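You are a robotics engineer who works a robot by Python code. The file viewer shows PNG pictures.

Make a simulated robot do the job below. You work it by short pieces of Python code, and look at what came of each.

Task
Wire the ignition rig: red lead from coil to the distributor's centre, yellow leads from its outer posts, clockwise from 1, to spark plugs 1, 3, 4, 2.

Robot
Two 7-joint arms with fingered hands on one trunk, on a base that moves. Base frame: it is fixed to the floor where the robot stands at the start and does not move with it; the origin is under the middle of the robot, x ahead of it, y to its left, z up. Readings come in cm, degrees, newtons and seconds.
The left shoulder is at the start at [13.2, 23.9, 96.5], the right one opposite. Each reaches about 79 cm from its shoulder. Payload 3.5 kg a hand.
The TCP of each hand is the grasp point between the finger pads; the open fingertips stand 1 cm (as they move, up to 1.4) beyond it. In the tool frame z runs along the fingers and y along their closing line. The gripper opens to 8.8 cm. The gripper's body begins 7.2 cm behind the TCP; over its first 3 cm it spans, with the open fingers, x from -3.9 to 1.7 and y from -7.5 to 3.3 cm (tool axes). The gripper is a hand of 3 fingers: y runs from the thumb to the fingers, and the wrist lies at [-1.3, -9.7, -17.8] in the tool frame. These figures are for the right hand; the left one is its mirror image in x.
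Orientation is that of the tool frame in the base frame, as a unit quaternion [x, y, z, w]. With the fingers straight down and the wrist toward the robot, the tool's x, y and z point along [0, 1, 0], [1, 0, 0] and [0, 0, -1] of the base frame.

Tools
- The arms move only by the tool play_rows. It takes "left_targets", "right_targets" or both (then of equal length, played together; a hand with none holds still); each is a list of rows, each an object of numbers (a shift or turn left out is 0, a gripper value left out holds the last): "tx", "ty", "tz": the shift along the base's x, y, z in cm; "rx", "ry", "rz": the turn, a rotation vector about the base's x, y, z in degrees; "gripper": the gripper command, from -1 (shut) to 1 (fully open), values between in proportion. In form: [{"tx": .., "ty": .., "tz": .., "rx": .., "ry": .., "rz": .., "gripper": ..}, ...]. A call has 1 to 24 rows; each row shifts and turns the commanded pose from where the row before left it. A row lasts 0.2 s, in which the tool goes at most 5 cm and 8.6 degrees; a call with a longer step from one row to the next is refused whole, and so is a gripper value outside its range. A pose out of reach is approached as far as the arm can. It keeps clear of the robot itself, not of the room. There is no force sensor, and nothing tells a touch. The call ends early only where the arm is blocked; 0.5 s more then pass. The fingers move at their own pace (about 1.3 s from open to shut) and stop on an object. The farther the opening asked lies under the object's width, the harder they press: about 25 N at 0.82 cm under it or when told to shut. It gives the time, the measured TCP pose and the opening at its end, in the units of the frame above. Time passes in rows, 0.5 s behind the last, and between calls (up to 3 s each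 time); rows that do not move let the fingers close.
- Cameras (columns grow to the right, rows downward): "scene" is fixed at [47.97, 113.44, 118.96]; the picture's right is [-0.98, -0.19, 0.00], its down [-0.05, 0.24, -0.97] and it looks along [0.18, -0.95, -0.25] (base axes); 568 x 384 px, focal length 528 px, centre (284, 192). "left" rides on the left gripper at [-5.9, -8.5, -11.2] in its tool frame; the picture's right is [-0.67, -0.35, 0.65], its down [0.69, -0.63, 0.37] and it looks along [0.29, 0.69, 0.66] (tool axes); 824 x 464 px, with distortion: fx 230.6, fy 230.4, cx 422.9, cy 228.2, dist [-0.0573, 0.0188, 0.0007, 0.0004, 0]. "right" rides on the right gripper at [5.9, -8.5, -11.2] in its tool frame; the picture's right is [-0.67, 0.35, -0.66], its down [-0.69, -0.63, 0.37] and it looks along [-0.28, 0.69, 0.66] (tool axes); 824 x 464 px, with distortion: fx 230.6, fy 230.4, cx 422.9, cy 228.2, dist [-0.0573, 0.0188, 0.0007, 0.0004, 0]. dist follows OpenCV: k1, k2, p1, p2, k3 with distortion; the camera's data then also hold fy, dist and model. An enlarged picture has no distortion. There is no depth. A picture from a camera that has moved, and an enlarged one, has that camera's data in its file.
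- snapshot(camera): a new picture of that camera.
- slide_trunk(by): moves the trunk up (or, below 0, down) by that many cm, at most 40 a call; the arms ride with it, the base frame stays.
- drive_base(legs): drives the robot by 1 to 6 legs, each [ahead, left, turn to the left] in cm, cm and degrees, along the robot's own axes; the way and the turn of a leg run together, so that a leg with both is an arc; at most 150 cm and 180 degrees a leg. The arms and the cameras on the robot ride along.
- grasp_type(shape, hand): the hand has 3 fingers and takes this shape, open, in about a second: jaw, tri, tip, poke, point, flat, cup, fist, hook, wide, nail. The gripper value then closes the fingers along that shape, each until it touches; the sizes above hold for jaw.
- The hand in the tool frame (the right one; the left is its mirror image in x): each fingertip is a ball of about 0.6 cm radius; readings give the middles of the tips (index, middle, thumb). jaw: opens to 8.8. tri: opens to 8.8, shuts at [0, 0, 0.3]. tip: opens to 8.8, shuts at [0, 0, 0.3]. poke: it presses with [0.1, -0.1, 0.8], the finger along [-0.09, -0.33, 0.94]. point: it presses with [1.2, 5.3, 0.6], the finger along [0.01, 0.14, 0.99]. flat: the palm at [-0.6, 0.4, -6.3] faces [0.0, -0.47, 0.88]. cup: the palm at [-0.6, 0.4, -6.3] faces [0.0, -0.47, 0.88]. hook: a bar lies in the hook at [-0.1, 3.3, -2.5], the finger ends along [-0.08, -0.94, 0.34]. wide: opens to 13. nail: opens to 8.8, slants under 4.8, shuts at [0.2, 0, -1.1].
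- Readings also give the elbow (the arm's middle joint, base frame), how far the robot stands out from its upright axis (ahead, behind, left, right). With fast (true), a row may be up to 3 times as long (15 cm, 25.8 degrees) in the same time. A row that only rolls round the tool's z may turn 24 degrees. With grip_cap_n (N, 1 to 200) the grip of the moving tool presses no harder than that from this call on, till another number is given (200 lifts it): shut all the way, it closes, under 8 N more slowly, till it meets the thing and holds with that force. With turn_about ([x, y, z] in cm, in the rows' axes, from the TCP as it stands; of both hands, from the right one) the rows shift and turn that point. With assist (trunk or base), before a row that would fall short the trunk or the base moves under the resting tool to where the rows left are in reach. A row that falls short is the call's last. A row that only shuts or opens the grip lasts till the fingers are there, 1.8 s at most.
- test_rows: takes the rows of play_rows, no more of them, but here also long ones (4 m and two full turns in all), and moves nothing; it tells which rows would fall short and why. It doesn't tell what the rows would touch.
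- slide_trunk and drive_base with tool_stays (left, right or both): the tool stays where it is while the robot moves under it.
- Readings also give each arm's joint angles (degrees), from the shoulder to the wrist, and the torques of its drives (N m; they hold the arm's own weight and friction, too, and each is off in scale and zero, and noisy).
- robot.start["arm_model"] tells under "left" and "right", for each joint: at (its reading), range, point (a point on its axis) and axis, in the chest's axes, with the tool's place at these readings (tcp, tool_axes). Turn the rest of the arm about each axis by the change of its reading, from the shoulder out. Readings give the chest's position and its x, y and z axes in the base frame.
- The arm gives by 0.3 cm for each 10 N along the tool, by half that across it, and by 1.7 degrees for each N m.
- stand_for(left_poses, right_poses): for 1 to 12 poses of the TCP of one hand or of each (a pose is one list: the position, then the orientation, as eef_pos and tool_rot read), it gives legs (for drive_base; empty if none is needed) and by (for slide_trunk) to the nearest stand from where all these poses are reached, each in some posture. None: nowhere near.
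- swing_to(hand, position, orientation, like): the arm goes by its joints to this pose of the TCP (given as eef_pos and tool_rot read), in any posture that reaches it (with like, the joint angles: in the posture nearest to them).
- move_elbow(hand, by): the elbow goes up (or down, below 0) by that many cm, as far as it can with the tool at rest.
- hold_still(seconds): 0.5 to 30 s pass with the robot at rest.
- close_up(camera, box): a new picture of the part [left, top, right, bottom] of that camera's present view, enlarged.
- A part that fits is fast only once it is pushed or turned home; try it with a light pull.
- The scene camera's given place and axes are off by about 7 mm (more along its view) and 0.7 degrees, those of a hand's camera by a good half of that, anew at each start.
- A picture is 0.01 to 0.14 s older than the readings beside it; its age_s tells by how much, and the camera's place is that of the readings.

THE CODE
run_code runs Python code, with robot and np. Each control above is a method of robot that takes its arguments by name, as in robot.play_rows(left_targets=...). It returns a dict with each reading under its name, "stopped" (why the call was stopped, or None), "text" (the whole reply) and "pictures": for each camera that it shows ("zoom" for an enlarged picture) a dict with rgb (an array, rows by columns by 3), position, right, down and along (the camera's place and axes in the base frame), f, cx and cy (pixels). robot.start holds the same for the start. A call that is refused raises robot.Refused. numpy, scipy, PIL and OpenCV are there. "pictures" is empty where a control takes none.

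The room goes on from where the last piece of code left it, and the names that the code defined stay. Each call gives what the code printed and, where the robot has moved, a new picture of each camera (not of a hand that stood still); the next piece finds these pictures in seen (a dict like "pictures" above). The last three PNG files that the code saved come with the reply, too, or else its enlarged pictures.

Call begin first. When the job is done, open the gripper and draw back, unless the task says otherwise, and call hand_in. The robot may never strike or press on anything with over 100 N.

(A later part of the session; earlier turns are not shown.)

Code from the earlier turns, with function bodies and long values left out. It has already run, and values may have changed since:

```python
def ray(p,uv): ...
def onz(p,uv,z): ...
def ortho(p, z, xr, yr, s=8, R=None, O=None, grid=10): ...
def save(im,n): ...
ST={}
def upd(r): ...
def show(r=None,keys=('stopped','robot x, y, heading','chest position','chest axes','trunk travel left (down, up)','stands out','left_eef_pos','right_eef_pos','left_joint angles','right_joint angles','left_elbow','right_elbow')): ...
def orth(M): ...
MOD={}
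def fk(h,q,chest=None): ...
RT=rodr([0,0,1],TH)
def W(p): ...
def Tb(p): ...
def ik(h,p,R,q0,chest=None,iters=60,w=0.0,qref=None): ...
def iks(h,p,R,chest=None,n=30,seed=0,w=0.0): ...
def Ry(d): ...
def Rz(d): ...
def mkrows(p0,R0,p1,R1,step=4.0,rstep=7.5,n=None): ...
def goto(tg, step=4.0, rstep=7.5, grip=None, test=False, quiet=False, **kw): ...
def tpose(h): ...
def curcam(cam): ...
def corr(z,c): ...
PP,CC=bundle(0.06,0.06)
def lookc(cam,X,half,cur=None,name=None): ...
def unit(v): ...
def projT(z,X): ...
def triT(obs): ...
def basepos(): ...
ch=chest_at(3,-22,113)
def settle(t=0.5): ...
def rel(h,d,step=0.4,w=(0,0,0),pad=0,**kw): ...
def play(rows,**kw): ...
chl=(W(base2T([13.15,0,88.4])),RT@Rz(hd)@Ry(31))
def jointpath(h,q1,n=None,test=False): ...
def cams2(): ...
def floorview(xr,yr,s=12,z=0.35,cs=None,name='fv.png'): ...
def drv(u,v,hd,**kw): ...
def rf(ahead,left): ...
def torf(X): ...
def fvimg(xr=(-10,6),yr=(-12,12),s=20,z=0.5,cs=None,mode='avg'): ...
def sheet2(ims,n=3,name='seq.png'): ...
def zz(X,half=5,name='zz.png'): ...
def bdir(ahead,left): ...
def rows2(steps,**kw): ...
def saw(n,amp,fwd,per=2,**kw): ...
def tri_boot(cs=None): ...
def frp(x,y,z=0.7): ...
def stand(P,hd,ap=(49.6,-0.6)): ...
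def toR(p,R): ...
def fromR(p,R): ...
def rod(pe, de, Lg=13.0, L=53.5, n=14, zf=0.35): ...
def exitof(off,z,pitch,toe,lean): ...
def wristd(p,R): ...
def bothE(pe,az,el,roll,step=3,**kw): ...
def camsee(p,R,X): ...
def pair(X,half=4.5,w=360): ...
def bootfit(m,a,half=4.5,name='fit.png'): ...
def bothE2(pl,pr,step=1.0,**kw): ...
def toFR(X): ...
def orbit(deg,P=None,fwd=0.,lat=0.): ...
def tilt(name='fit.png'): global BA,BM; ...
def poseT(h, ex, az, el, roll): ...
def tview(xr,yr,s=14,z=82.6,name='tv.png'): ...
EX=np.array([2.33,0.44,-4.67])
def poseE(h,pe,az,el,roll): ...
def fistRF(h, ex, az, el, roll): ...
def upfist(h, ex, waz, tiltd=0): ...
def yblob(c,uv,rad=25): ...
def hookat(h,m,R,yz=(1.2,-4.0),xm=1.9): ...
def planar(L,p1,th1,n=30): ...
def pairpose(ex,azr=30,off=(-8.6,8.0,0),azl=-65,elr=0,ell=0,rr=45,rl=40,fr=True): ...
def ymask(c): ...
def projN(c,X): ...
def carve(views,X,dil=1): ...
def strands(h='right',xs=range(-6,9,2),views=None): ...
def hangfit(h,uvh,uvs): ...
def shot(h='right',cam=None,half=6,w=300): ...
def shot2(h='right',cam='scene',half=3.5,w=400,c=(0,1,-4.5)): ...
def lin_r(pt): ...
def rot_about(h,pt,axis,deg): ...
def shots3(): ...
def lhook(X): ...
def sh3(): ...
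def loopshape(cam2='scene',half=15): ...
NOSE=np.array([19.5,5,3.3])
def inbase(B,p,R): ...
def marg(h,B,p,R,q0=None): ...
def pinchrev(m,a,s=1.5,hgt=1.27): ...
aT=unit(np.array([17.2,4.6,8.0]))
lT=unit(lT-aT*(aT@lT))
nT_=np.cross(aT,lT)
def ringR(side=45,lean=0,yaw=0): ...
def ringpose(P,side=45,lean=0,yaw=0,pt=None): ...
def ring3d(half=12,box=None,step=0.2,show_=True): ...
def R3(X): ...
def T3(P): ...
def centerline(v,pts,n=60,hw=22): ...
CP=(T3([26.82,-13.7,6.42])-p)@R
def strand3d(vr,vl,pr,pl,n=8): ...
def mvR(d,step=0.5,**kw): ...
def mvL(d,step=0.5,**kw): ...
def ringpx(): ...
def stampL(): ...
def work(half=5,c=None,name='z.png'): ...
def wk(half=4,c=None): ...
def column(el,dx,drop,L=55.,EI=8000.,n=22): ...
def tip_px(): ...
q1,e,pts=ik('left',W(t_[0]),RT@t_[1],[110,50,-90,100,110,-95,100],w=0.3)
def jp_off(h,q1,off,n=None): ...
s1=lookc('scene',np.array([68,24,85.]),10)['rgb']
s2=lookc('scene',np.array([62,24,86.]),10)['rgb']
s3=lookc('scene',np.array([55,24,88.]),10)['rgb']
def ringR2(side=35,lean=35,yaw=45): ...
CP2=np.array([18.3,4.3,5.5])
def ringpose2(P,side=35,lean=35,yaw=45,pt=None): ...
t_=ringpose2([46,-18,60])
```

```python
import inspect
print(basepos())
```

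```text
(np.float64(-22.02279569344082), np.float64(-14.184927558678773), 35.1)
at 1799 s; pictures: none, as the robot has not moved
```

```python
show()
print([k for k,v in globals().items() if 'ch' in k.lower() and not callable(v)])
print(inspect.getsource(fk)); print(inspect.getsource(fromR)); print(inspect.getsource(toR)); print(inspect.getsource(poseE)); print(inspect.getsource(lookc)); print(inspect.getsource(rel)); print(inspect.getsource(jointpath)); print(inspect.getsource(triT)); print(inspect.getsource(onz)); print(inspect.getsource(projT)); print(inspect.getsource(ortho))
print(MOD['right']['rng'])
```

```text
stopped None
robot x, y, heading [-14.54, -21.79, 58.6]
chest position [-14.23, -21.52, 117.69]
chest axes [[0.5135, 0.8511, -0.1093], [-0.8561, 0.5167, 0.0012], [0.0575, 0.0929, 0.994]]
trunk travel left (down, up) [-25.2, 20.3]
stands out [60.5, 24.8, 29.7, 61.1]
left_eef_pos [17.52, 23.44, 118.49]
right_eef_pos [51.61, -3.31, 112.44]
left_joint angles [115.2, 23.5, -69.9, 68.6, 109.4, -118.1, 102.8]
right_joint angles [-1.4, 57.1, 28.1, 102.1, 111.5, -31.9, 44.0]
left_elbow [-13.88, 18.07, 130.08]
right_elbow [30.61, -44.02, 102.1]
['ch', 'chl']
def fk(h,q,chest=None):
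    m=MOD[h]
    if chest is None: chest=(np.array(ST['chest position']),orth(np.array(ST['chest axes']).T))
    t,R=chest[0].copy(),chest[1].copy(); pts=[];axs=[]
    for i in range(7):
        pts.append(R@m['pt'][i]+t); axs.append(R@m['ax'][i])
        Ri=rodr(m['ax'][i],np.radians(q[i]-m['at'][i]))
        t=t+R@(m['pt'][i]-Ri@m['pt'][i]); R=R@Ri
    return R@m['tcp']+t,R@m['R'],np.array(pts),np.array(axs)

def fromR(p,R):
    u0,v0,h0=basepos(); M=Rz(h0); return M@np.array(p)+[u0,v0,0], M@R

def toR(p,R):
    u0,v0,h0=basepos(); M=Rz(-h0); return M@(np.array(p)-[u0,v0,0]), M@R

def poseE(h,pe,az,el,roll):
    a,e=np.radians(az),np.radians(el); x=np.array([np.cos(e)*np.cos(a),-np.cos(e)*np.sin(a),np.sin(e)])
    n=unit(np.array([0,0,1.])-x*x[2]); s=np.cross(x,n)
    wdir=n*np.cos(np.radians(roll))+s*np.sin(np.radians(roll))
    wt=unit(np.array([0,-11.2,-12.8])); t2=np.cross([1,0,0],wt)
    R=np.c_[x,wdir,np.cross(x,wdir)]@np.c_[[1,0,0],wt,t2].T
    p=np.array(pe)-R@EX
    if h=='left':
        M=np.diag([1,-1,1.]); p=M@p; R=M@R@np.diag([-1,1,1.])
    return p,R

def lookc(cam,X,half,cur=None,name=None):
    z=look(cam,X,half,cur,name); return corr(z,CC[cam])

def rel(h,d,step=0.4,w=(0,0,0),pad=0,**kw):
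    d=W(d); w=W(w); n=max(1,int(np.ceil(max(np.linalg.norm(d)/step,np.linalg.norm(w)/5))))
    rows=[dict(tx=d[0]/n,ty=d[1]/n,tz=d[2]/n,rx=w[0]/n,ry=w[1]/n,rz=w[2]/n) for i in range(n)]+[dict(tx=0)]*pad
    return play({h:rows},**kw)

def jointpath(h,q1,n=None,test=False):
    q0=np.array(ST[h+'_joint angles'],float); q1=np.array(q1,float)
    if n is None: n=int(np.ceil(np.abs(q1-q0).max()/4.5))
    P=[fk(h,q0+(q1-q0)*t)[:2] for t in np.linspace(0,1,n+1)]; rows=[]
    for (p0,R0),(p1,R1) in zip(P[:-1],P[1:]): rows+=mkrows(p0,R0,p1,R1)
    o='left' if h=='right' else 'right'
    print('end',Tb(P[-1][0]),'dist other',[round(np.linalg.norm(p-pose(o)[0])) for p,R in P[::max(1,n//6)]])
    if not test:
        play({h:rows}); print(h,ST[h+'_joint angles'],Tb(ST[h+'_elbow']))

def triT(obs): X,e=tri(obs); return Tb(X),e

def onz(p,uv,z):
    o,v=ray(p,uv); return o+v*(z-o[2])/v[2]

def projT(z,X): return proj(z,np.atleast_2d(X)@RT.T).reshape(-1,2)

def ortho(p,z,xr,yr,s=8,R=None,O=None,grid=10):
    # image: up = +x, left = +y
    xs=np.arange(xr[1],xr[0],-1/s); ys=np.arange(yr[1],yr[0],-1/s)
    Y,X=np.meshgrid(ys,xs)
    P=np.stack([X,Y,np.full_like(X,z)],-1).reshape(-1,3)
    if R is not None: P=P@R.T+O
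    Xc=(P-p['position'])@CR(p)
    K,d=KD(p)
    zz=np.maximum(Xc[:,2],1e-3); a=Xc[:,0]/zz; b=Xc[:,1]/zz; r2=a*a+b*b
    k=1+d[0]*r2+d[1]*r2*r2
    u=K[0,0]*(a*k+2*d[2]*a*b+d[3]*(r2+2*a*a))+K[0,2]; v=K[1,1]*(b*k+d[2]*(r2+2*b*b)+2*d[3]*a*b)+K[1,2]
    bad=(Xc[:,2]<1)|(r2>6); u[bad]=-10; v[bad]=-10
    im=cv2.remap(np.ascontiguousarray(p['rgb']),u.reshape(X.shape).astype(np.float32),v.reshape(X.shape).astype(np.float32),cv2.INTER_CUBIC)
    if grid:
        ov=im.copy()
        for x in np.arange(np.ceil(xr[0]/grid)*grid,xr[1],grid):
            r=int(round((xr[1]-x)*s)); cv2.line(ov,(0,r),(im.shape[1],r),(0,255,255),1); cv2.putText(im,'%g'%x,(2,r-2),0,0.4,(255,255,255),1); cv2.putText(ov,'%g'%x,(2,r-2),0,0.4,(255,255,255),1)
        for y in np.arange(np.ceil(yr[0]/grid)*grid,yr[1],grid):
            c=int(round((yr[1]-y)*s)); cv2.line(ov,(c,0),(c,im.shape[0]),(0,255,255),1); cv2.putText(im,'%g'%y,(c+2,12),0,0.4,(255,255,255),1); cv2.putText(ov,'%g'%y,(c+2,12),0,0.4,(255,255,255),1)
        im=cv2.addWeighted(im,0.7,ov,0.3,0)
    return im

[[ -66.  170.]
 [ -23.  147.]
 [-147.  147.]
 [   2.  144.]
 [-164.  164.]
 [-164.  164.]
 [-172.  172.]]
at 1799 s; pictures: none, as the robot has not moved
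```

```python
print(ch,chl)
r=drv(-33,-40,45)
r=drv(-34,-70,48)
show()
print(R3(np.array([9,-52.2,0.85])))
a=robot.snapshot(camera='left'); b=robot.snapshot(camera='right'); c=robot.snapshot(camera='scene')
save(np.vstack([a['pictures']['left']['rgb'],b['pictures']['right']['rgb']]),'z.png')
```

```text
(array([ 13.48, -18.13, 113.  ]), array([[ 0.9 , -0.4 ,  0.15],
       [ 0.39,  0.92,  0.07],
       [-0.17,  0.  ,  0.99]])) (array([17.06, 14.31, 88.4 ]), array([[ 0.79, -0.4 ,  0.47],
       [ 0.34,  0.92,  0.2 ],
       [-0.52,  0.  ,  0.86]]))
base [-33.1 -40.   45.1] None
base [-34.2 -70.6  47.9] None
stopped None
robot x, y, heading [-3.18, -78.41, 71.4]
chest position [-2.95, -77.83, 117.73]
chest axes [[0.3169, 0.942, -0.1104], [-0.9478, 0.3189, 0.0008], [0.0359, 0.1043, 0.9939]]
trunk travel left (down, up) [-25.3, 20.2]
stands out [60.6, 24.8, 29.7, 61.1]
left_eef_pos [18.39, -27.1, 118.09]
right_eef_pos [57.48, -45.71, 112.32]
left_joint angles [115.0, 23.5, -69.9, 68.7, 109.4, -118.1, 102.8]
right_joint angles [-1.3, 56.9, 27.9, 102.0, 111.5, -31.9, 43.9]
left_elbow [-10.93, -39.07, 129.82]
right_elbow [45.68, -89.93, 102.0]
[ 42.63 -19.68   0.85]
at 1808 s; pictures: scene, right, left, z.png
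```

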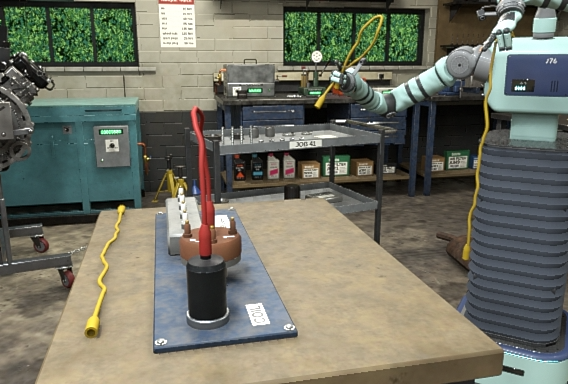

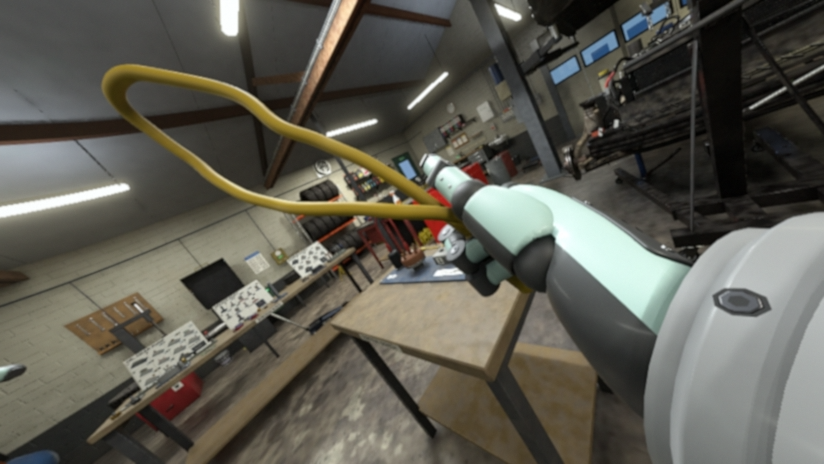

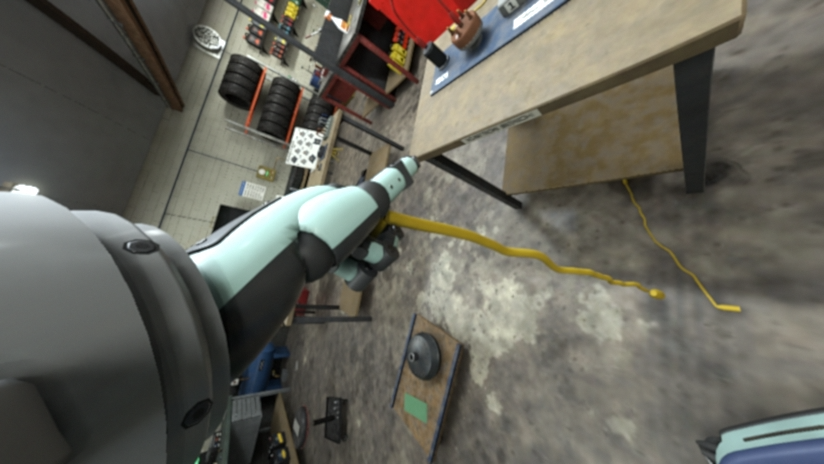

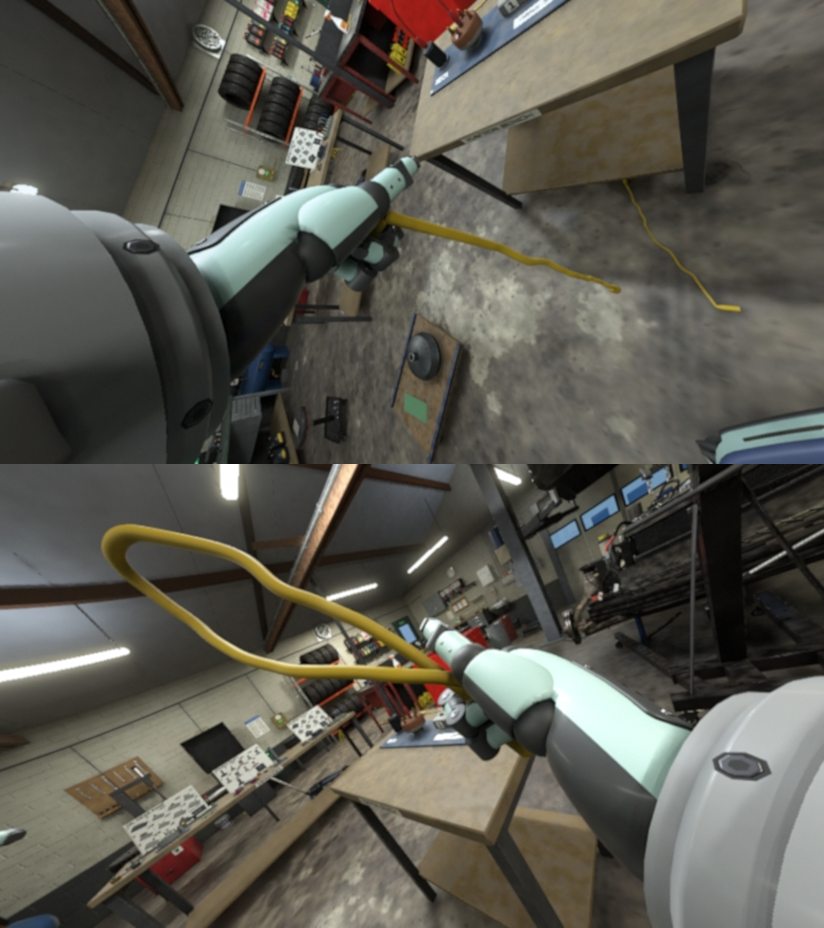

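```python
def lowchest():
    Rl=orth(Rz(-23.5)@chl[1]); sh=Rl@MOD['right']['pt'][1]
    pc=np.array([17.6,-24.3,86.4])-sh
    p,R=fromR(pc,Rl); return (W(p),RT@R)
cl=lowchest(); print(cl, MOD['right']['pt'][:3])
mR=R3(np.array([9,-52.2,0.85]))
for side,lean in [(35,35),(35,25),(45,30),(40,40),(30,30)]:
  for d in [-2,3]:
    P=[mR[0]+d*0.64,mR[1]+d*0.77,0.3]
    p,R=ringpose2(P,side,lean,50)
    wr=R3(p+R@np.array([-1.3,-9.7,-17.8]))
    sol=iks('right',W(p),RT@R,cl,n=12,w=0.3)
    print(side,lean,d,'wrist',wr.round(1),np.linalg.norm(wr-[17.6,-24.3,86.4]).round(1),[(round(m),q.round().astype(int).tolist()) for m,q,_ in sol[:3]])
print(aT,lT,nT_,CP2,CP,NOSE)
```

```text
(array([  1.81, -67.68,  85.72]), array([[ 0.27, -0.95,  0.17],
       [ 0.81,  0.32,  0.49],
       [-0.52,  0.  ,  0.86]])) [[  3.76 -17.35   0.03]
 [  4.69 -22.98   3.61]
 [  7.28 -28.37  10.38]]
35 35 -2 wrist [ 27.9 -27.4  30.4] 57.1 [(54, [44, 34, -91, 56, -106, 22, -51]), (54, [44, 34, -91, 56, -106, 22, -51]), (54, [44, 34, -91, 56, -106, 22, -51])]
35 35 3 wrist [ 31.1 -23.5  30.4] 57.6 [(50, [49, 29, -93, 52, -104, 25, -49]), (50, [49, 29, -93, 52, -104, 25, -49]), (50, [49, 29, -93, 52, -104, 25, -49])]
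35 25 -2 wrist [ 31.3 -23.2  32.2] 55.9 [(48, [53, 33, -99, 61, -115, 34, -33]), (48, [53, 33, -99, 61, -115, 34, -33]), (48, [53, 33, -99, 61, -115, 34, -33])]
35 25 3 wrist [ 34.5 -19.3  32.2] 57.0 [(48, [57, 27, -99, 55, -110, 37, -37]), (48, [57, 27, -99, 55, -110, 37, -37]), (48, [57, 27, -99, 55, -110, 37, -37])]
45 30 -2 wrist [ 25.9 -21.2  30. ] 57.1 [(19, [60, 21, -128, 56, 32, -16, -128]), (19, [60, 21, -128, 56, 32, -16, -128]), (19, [60, 21, -128, 56, 32, -16, -128])]
45 30 3 wrist [ 29.1 -17.3  30. ] 58.0 [(27, [52, 21, -102, 50, -137, 27, -4]), (27, [52, 21, -102, 50, -137, 27, -4]), (27, [52, 21, -102, 50, -137, 27, -4])]
40 40 -2 wrist [ 24.3 -27.2  28.6] 58.3 [(48, [38, 30, -84, 50, -110, 13, -51]), (48, [38, 30, -84, 50, -110, 14, -51]), (48, [38, 30, -84, 50, -110, 14, -51])]
40 40 3 wrist [ 27.5 -23.3  28.6] 58.7 [(45, [44, 25, -89, 47, -110, 15, -44]), (45, [44, 25, -89, 47, -110, 15, -44]), (45, [44, 25, -89, 47, -110, 15, -45])]
30 30 -2 wrist [ 31.6 -27.3  31.8] 56.5 [(56, [49, 36, -91, 59, -101, 33, -58]), (56, [49, 36, -91, 59, -101, 33, -58]), (56, [49, 36, -91, 59, -101, 33, -58])]
30 30 3 wrist [ 34.8 -23.4  31.8] 57.3 [(52, [53, 31, -92, 54, -100, 37, -58]), (52, [53, 31, -92, 54, -100, 36, -58]), (52, [53, 31, -92, 54, -100, 36, -58])]
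[0.88 0.24 0.41] [-0.43  0.06  0.9 ] [ 0.19 -0.97  0.16] [18.3  4.3  5.5] [17.42  2.86  6.56] [19.5  5.   3.3]
at 1808 s; pictures: none, as the robot has not moved
```

```python
nk=R3(np.array([8.4,-48,0.85])); print(nk)
for az in [-90,-60,-40,-25]:
    p,R=fistRF('left',[nk[0]+1,nk[1]-0.4,60],az,-10,-40)
    wr=R3(p+R@np.array([1.3,-9.7,-17.8])); cam=R3(p+R@np.array([-5.9,-8.5,-11.2]))
    sol=iks('left',W(p),RT@R,cl,n=14,w=0.3)
    seen_=[]; 
    for m,q,pts in sol:
        if not any(np.abs(q-s[1]).max()<15 for s in seen_): seen_.append((m,q,pts))
    print(az,'wrist',wr.round(1),'cam',cam.round(1),[(round(m),q.round().astype(int).tolist(),R3(Tb(pts[3])).round()) for m,q,pts in seen_[:4]])
p,R=ringpose2([mR[0],mR[1],0.3],35,30,50)
sol=iks('right',W(p),RT@R,cl,n=30,w=0.3); seen_=[]
for m,q,pts in sol:
    if not any(np.abs(q-s[1]).max()<15 for s in seen_): seen_.append((m,q,pts))
print([(round(m),q.round().astype(int).tolist(),R3(Tb(pts[3])).round()) for m,q,pts in seen_[:4]])
print('cam',R3(p+R@np.array([5.9,-8.5,-11.2])),'tail',R3(p+R@np.array([-10,0.4,-4.7])))
```

```text
[ 45.35 -16.42   0.85]
-90 wrist [ 36.5 -15.6  73.8] cam [ 37.5 -21.5  66. ] [(25, [145, 2, -114, 96, -127, 85, -78], array([42.,  5., 93.]))]
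-60 wrist [ 37.2 -20.7  73.8] cam [ 41.1 -25.3  66. ] [(18, [143, -5, -112, 82, -115, 101, -72], array([40.,  2., 91.]))]
-40 wrist [ 39.  -23.6  73.8] cam [ 44.3 -26.6  66. ] [(14, [141, -9, -111, 70, -109, 110, -68], array([40.,  1., 89.]))]
-25 wrist [ 41.  -25.2  73.8] cam [ 46.9 -26.8  66. ] [(11, [138, -12, -111, 60, -105, 117, -65], array([39., -0., 87.]))]
[(51, [51, 32, -96, 58, -112, 29, -39], array([ 28., -36.,  57.])), (21, [21, -2, 9, 57, 32, -73, 117], array([ 13., -24.,  54.])), (16, [66, 25, -131, 57, 111, -8, 148], array([ 33., -31.,  59.])), (12, [24, -11, 27, 57, 20, -74, 107], array([ 13., -20.,  54.]))]
cam [ 36.81 -21.33  23.96] tail [ 18.52 -17.93  18.63]
at 1808 s; pictures: none, as the robot has not moved
```

```python
r=drv(-30.3,-78.5,50)
mR=R3(np.array([9,-52.2,0.85])); nk=R3(np.array([8.4,-48,0.85])); print(mR,nk)
p,R=ringpose2([50,-22,40],35,30,48)
sol=iks('right',W(p),RT@R,None,n=30,w=0.3); seen_=[]
for m,q,pts in sol:
    if not any(np.abs(q-s[1]).max()<15 for s in seen_): seen_.append((m,q,pts))
print([(round(m),q.round().astype(int).tolist(),R3(Tb(pts[3])).round()) for m,q,pts in seen_[:5]])
q0=np.array(ST['right_joint angles']); q1=seen_[0][1]
for t in np.linspace(0,1,7):
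    pp,RR,pts,_=fk('right',q0+(q1-q0)*t); print(R3(Tb(pp)).round(),R3(Tb(pp+RR@NOSE)).round(),R3(Tb(pts[3])).round())
```

```text
base [-30.5 -78.6  50. ] None
[ 45.58 -13.32   0.85] [ 48.41 -10.16   0.85]
[(41, [42, 27, -89, 43, -93, 51, -72], array([ 23., -33.,  95.])), (34, [31, 23, -56, 43, 88, -67, 138], array([ 20., -32.,  92.])), (17, [25, -6, 33, 43, 19, -88, 116], array([ 16., -21.,  89.])), (12, [29, -11, 49, 43, 6, -87, 110], array([ 17., -20.,  90.])), (9, [34, -14, 68, 43, -9, -83, 102], array([ 19., -18.,  91.]))]
[ 50. -47. 112.] [ 54. -43. 132.] [  5. -50. 102.]
[ 56. -47.  97.] [ 62. -33. 110.] [  8. -48.  99.]
[ 59. -42.  85.] [ 63. -22.  85.] [ 11. -45.  97.]
[ 58. -32.  76.] [ 56. -17.  63.] [ 15. -42.  95.]
[ 54. -20.  68.] [ 50. -19.  48.] [ 18. -39.  94.]
[ 44. -13.  60.] [ 49. -23.  42.] [ 21. -36.  94.]
[ 35. -18.  52.] [ 51. -24.  41.] [ 23. -33.  95.]
at 1813 s; pictures: scene, right, left
```

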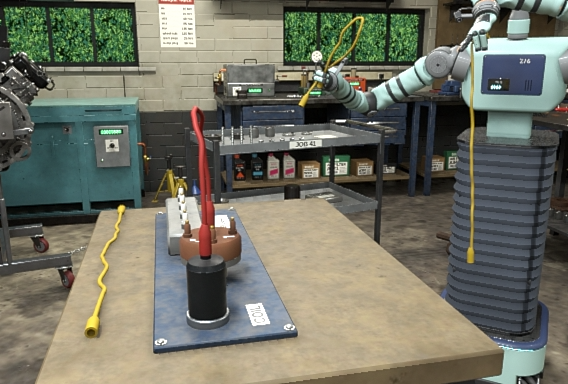

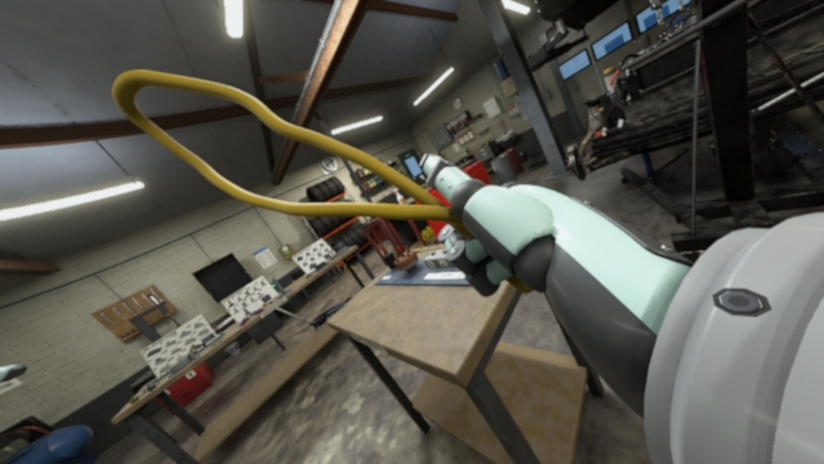

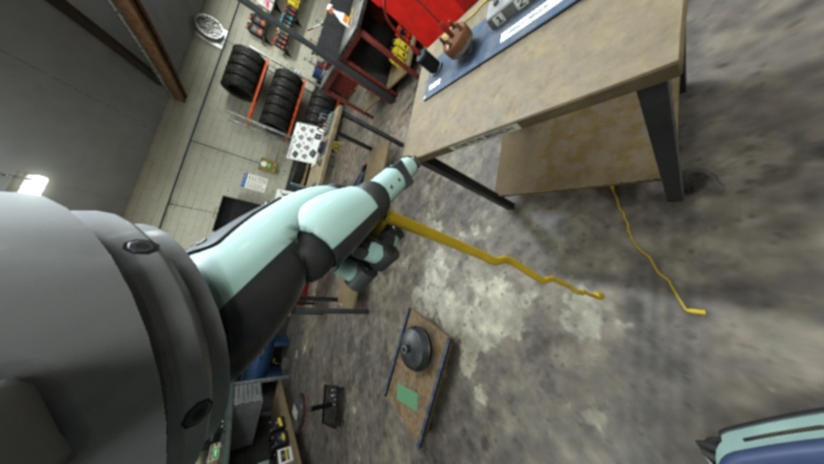

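```python
p,R=ringpose2([52,-26,46],35,30,48)
q1,e,pts=ik('right',W(p),RT@R,[33,30,-60,55,85,-60,138]); print(q1.round(),e)
q0=np.array(ST['right_joint angles'])
for t in np.linspace(0,1,7):
    pp,RR,pts,_=fk('right',q0+(q1-q0)*t); print(R3(Tb(pp)).round(),R3(Tb(pp+RR@NOSE)).round(),R3(Tb(pts[3])).round())
jointpath('right',q1,n=30)
goto({'right':(p,R)})
```

```text
[ 32.  37. -59.  61.  96. -73. 147.] 0.0001452931555269199
[ 50. -47. 112.] [ 54. -43. 132.] [  5. -50. 102.]
[ 53. -43. 101.] [ 63. -43. 119.] [  7. -49. 100.]
[ 54. -36.  90.] [ 70. -39. 103.] [ 10. -47.  98.]
[ 52. -30.  80.] [ 71. -33.  86.] [ 12. -45.  97.]
[ 48. -25.  71.] [ 68. -27.  69.] [ 15. -43.  96.]
[ 43. -22.  64.] [ 61. -25.  56.] [ 17. -41.  95.]
[ 37. -22.  58.] [ 53. -28.  47.] [ 20. -39.  95.]
end [ 10.61 -64.47  58.34] dist other [44, 42, 43, 46, 52, 58, 65]
right [34.1, 38.9, -64.4, 62.2, 98.1, -69.5, 147.6] [ 12.57 -87.97  96.05]
right at [ 10.88 -64.41  58.07] err [ 0.27  0.06 -0.27] rot err 0.27 q [ 34.  38. -64.  61.  98. -70. 146.] elb [ 13. -88.  96.] w 0.0
at 1825 s; pictures: scene, right
```

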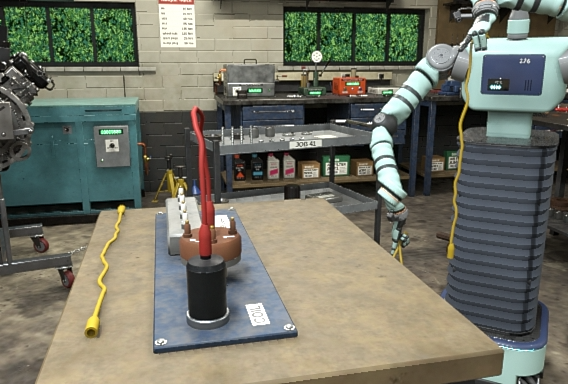

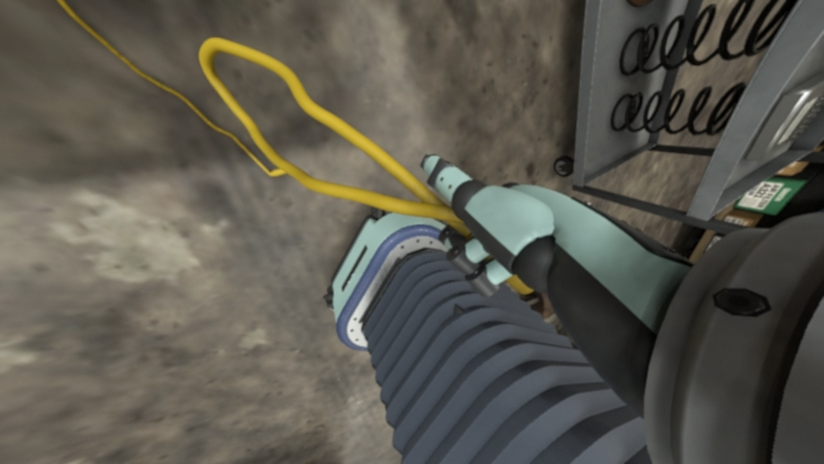

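```python
r=upd(robot.slide_trunk(by=-12)); print(r['stopped'])
r=upd(robot.slide_trunk(by=ST['trunk travel left (down, up)'][0]+0.2)); show()
for h in ['left','right']:
    p,R=tpose(h); print(h,R3(p))
p,R=tpose('right'); print('contact',R3(p+R@CP2))
p,R=tpose('left'); print('exit',R3(p+R@np.array([-2.33,0.44,-4.67])))
```

```text
None
stopped None
robot x, y, heading [3.33, -84.19, 73.5]
chest position [7.1, -72.15, 88.78]
chest axes [[0.2446, 0.8254, -0.5089], [-0.9587, 0.2846, 0.0008], [0.1455, 0.4876, 0.8608]]
trunk travel left (down, up) [-0.2, 45.3]
stands out [60.3, 25.3, 29.3, 54.5]
left_eef_pos [23.26, -32.31, 93.23]
right_eef_pos [35.7, -54.93, 33.21]
left_joint angles [165.7, 37.6, -94.6, 90.8, 134.2, -109.4, 114.4]
right_joint angles [35.8, 60.1, -52.8, 101.1, 84.1, -68.9, 167.4]
left_elbow [-6.16, -40.04, 111.36]
right_elbow [55.51, -74.4, 68.71]
left [55.4  -4.37 93.23]
right [ 37.25 -22.73  33.21]
contact [ 52.11 -26.14  20.92]
exit [55.9  -7.52 97.39]
at 1833 s; pictures: scene, right, left
```

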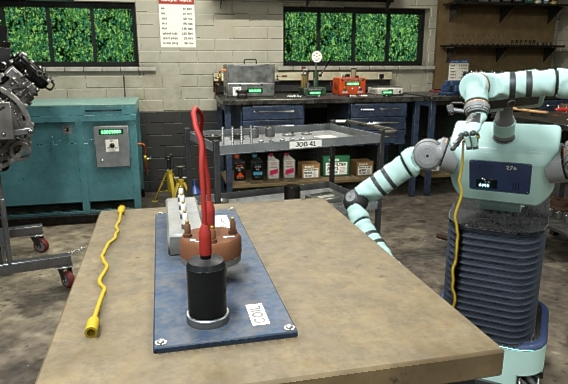

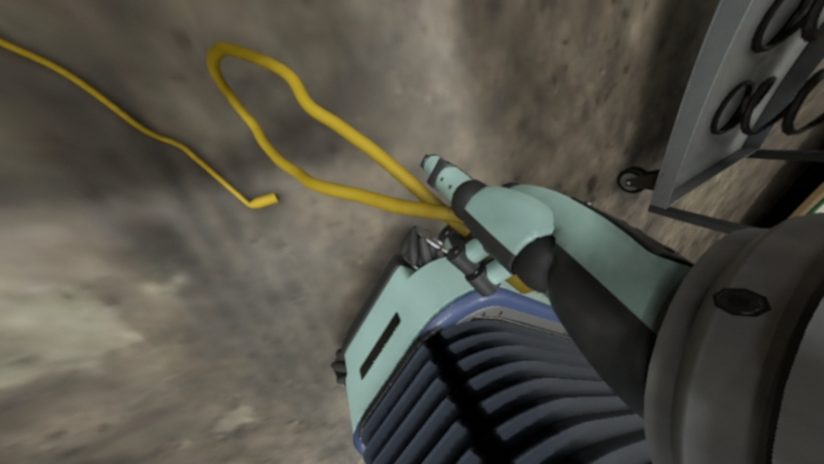

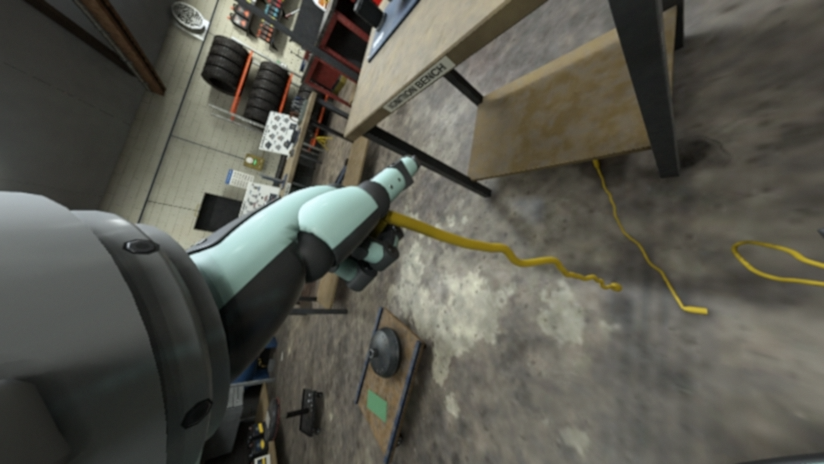

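```python
pl,Rl=fistRF('left',[50,-7,72],-60,-10,-40)
pr,Rr=ringpose2([45,-19,10],35,30,48)
goto({'left':(pl,Rl)},step=2,test=True)
goto({'right':(pr,Rr)},step=2,test=True)
```

```text
every row is in reach
left fingertips at the last pose, as now bent (base frame): [[22.8, -39.2, 72.8], [21.5, -39.4, 73.5], [24.8, -34.0, 70.3]]
every row is in reach
right fingertips at the last pose, as now bent (base frame): [[30.9, -60.1, 25.5], [30.3, -61.2, 26.3], [33.2, -59.2, 20.4]]
at 1836 s; pictures: scene
```

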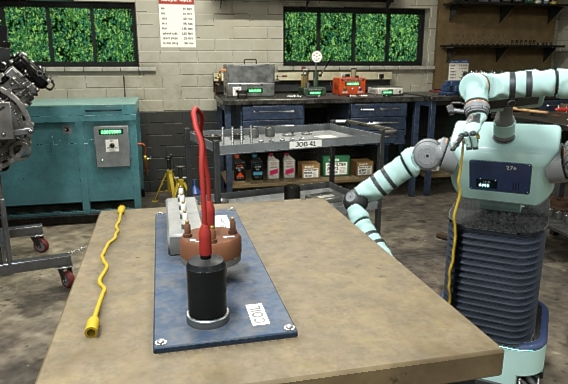

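```python
goto({'left':(pl,Rl)},step=1.5,rstep=3)
pr,Rr=ringpose2([49,-20,12],35,30,48)
goto({'right':(pr,Rr)},step=1.5)
robot.hold_still(seconds=4)
z=lookc('left',T3([36,-19,22]),22); save(z['rgb'],'z.png')
```

```text
left at [  3.87 -44.42  67.76] err [ 0.03  0.3  -0.06] rot err 0.33 q [ 151.   18. -107.  105.  128. -104.  172.] elb [-12. -36. 102.] w 0.0
right at [  4.17 -62.79  24.26] err [ 0.1   0.1  -0.08] rot err 0.28 q [ 36.  43. -57.  84.  72. -63. 166.] elb [ 16. -87.  62.] w 0.0
at 1851 s; pictures: scene, right, left, z.png
```

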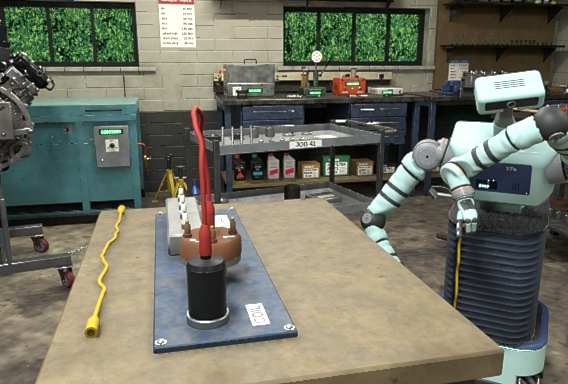

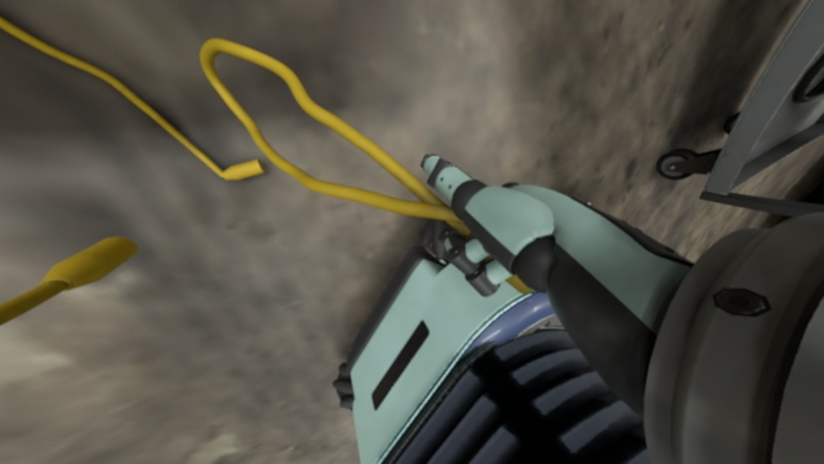

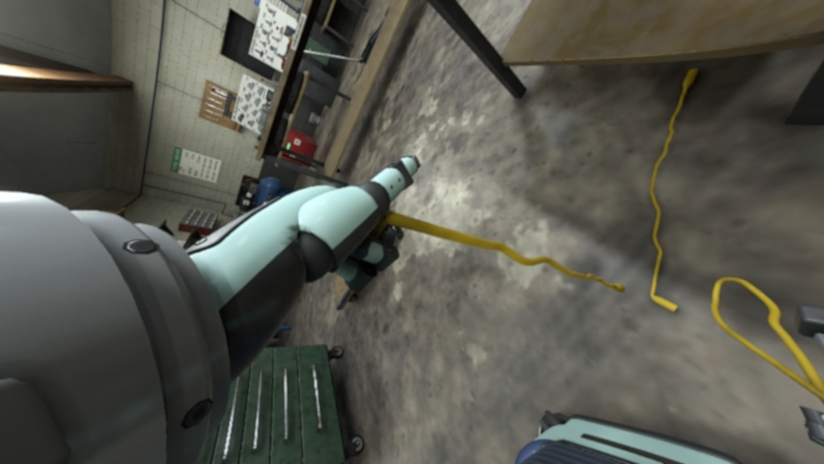

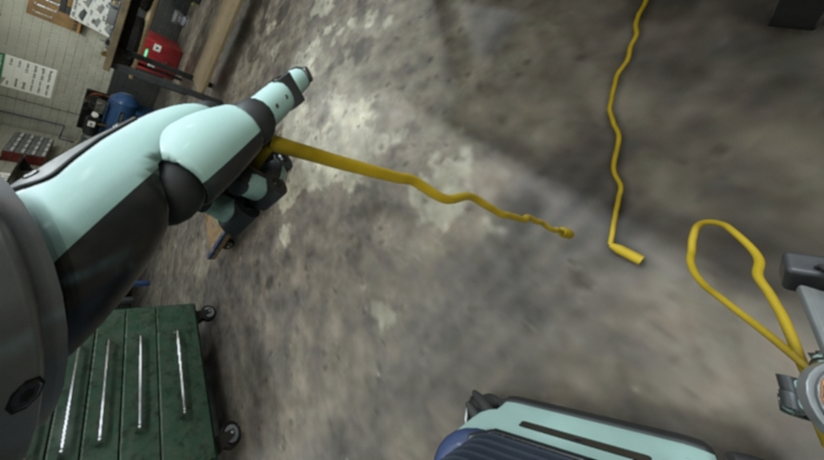

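```python
c=T3([46,-20,14])
vr=lookc('right',c,9); vl=lookc('left',c,11)
save(np.vstack([vr['rgb'],vl['rgb']]),'z.png'); print(vr['rgb'].shape,vl['rgb'].shape)
res,Z=bootfit([9,-52.2,0.85],[0.13,-0.99,0]); print(R3(res[0]),Rz(-basepos()[2])@res[1])
```

```text
(460, 824, 3) (460, 824, 3)
mouth [  8.99 -52.19   2.82] axis [0.101, -0.992, 0.076] n [78, 26] med 0.013 sd [0.005, 0.009, 0.04, 0.003, 0.013] 
[ 45.58 -13.33   2.82] [-0.7  -0.71  0.08]
at 1851 s; pictures: z.png, fit.png
```

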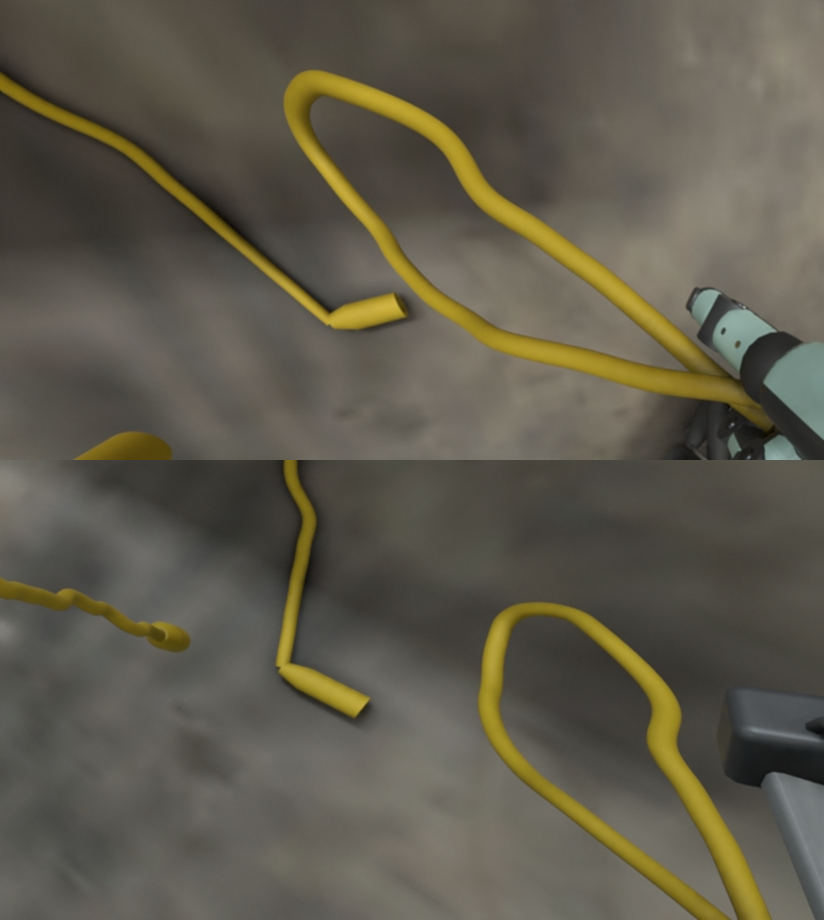

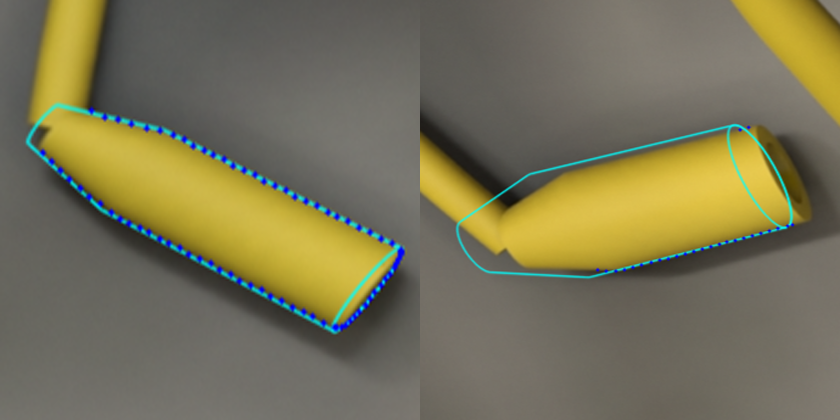

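```python
m0=Tb(onz(vr,(401,305),0.85)); n0=Tb(onz(vr,(330,320),0.85)); print(R3(m0),R3(n0))
m1=Tb(onz(vl,(363,247),0.85)); n1=Tb(onz(vl,(283,206),0.85)); print(R3(m1),R3(n1))
print(triT([(vr,(401,305)),(vl,(363,247))]),triT([(vr,(330,320)),(vl,(283,206))]))
def ringfit(vr,vl,pr,pl,n=24):
    cr_,_=centerline(vr,pr,n,30); cl_,_=centerline(vl,pl,160,22)
    # monotone match by dynamic programming
    E=np.zeros((len(cr_),len(cl_))); X=np.zeros(E.shape+(3,))
    Rr=[ray(vr,u) for u in cr_]; Rl=[ray(vl,u) for u in cl_]
    for i,(o1,v1) in enumerate(Rr):
        for j,(o2,v2) in enumerate(Rl):
            nn=np.cross(v1,v2); E[i,j]=abs((o2-o1)@nn)/np.linalg.norm(nn); X[i,j]=o1+v1*(np.cross(o2-o1,v2)@nn)/(nn@nn)
    tr=np.linspace(0,1,len(cr_))[:,None]; tl=np.linspace(0,1,len(cl_))[None]
    C=E+3*np.maximum(0,np.abs(tr-tl)-0.12)
    D=C.copy()
    for i in range(1,len(cr_)): D[i]+=np.minimum.accumulate(D[i-1])
    j=D[-1].argmin(); js=[j]
    for i in range(len(cr_)-2,-1,-1): j=D[i,:j+1].argmin(); js.append(j)
    js=js[::-1]
    return np.array([np.r_[R3(Tb(X[i,j])),E[i,j]] for i,j in enumerate(js)])
pr=[(600,365),(500,340),(440,300),(400,260),(372,218),(310,145),(297,105),(315,83),(380,102),(445,138),(485,197),(560,252)]
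pl=[(660,412),(540,325),(505,290),(489,240),(498,170),(530,148),(575,152),(620,190),(665,240),(662,285),(700,345),(735,420)]
print(ringfit(vr,vl,pr,pl).round(1))
```

```text
[ 45.45 -13.05   0.85] [ 48.53 -10.15   0.85]
[ 45.65 -13.36   0.85] [ 48.59 -10.37   0.85]
(array([  8.96, -52.26,   1.91]), array([0.14, 0.14])) (array([  8.61, -48.06,   1.48]), array([0.07, 0.07]))
[[ 39.4 -19.6  24.7   0. ]
 [ 40.  -19.3  24.    0. ]
 [ 40.7 -18.9  23.3   0. ]
 [ 41.4 -18.6  22.5   0. ]
 [ 42.1 -18.2  20.4   0. ]
 [ 42.9 -18.   18.4   0. ]
 [ 43.9 -17.9  16.8   0.1]
 [ 45.  -18.   14.9   0.1]
 [ 46.  -18.5  13.5   0.1]
 [ 47.  -18.9  12.7   0. ]
 [ 48.  -19.4  12.2   0. ]
 [ 48.9 -19.8  11.8   0. ]
 [ 49.6 -20.4  11.7   0. ]
 [ 50.  -21.4  11.7   0. ]
 [ 49.6 -22.4  11.3   0. ]
 [ 49.7 -23.    7.    0. ]
 [ 45.2 -22.2  23.9   0. ]
 [ 45.2 -22.5  21.    0. ]
 [ 44.8 -22.7  18.8   0. ]
 [ 44.1 -22.3  19.3   0. ]
 [ 43.3 -21.8  21.7   0. ]
 [ 42.7 -21.7  22.6   0. ]
 [ 42.  -21.7  23.1   0. ]
 [ 41.3 -21.6  23.9   0. ]]
at 1851 s; pictures: none, as the robot has not moved
```

```python
robot.hold_still(seconds=5)
cr=corr(curcam('right'),CC['right']); cl2=corr(curcam('left'),CC['left'])
X,e=triT([(cr,yblob(cr,(105,257),30)),(cl2,yblob(cl2,(620,288),6))]); print(R3(X),e)
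res,Z=bootfit(X-[0,0,1.8],[0,0,-1.]); print(R3(res[0]),Rz(-basepos()[2])@res[1])
p,R=tpose('left'); print('exit',R3(p+R@np.array([-2.33,0.44,-4.67])))
```

```text
[50.11 -6.78 16.63] [0.22 0.22]
mouth [  6.56 -44.48  14.15] axis [-0.021, 0.041, -0.999] n [42, 85] med 0.038 sd [0.011, 0.016, 0.024, 0.005, 0.004] 
[49.91 -6.51 14.15] [ 0.02  0.04 -1.  ]
exit [50.24 -6.82 71.97]
at 1856 s; pictures: scene, fit.png
```

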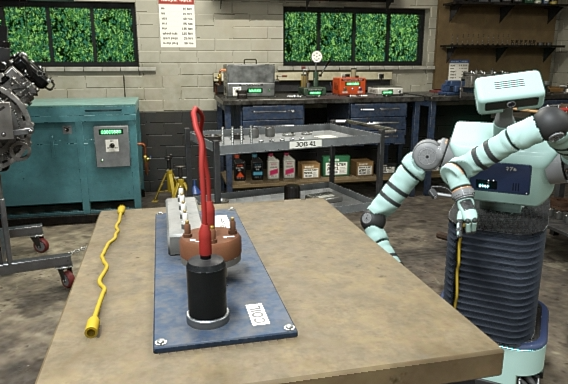

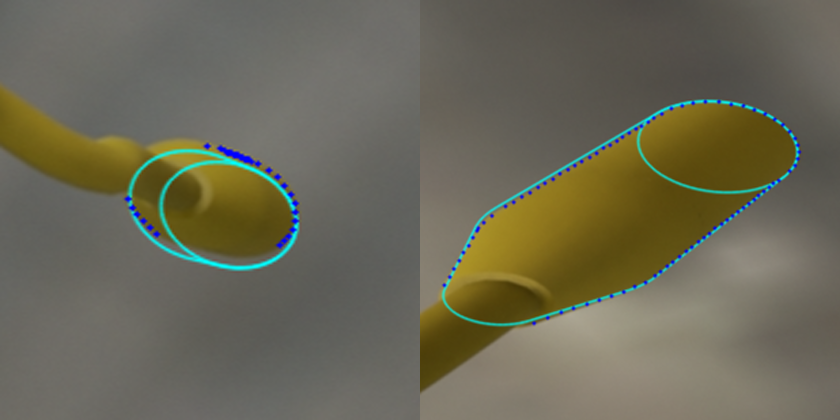

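```python
mR=np.array([45.45,-13.05,0.85]); nk=np.array([48.53,-10.15,0.85]); pd=unit((nk-mR)); print(pd)
t1=R3(Tb(onz(vr,(270,268),0.7))); td=unit((t1-nk)*[1,1,0]); print(t1,td,np.degrees(np.arctan2(td[1],td[0])))
P=mR-3*pd; P[2]=3
pr,Rr=ringpose2(P,35,30,46)
goto({'right':(pr,Rr)},step=1.0)
S=nk+1.1*td
pl,Rl=fistRF('left',[S[0]+0.3,S[1]-0.3,57.8+4.5],-62,-10,-40)
goto({'left':(pl,Rl)},step=0.6,rstep=2)
robot.hold_still(seconds=8)
a,b=work(5,[47,-12,2])
```

```text
[0.73 0.69 0.  ]
[ 52.  -11.8   0.7] [ 0.9  -0.43 -0.  ] -25.45207731397334
right at [ -3.68 -63.84  15.46] err [-0.01 -0.13  0.12] rot err 0.58 q [ 34.  24. -60.  59.  62. -49. 158.] elb [  8. -83.  57.] w 0.0
!! ["left hand out of reach, approached as far as the arm can: row 9 (row 9: the arm would meet the robot's body; short by 0.6 cm and 0.0 degrees)"]
STOPPED short
left at [  5.21 -45.73  63.38] err [-1.52  1.54  5.26] rot err 1.33 q [ 146.   12. -109.  100.  124. -103.  172.] elb [-10. -38.  98.] w 0.0
at 1870 s; pictures: scene, right, left, z.png
```

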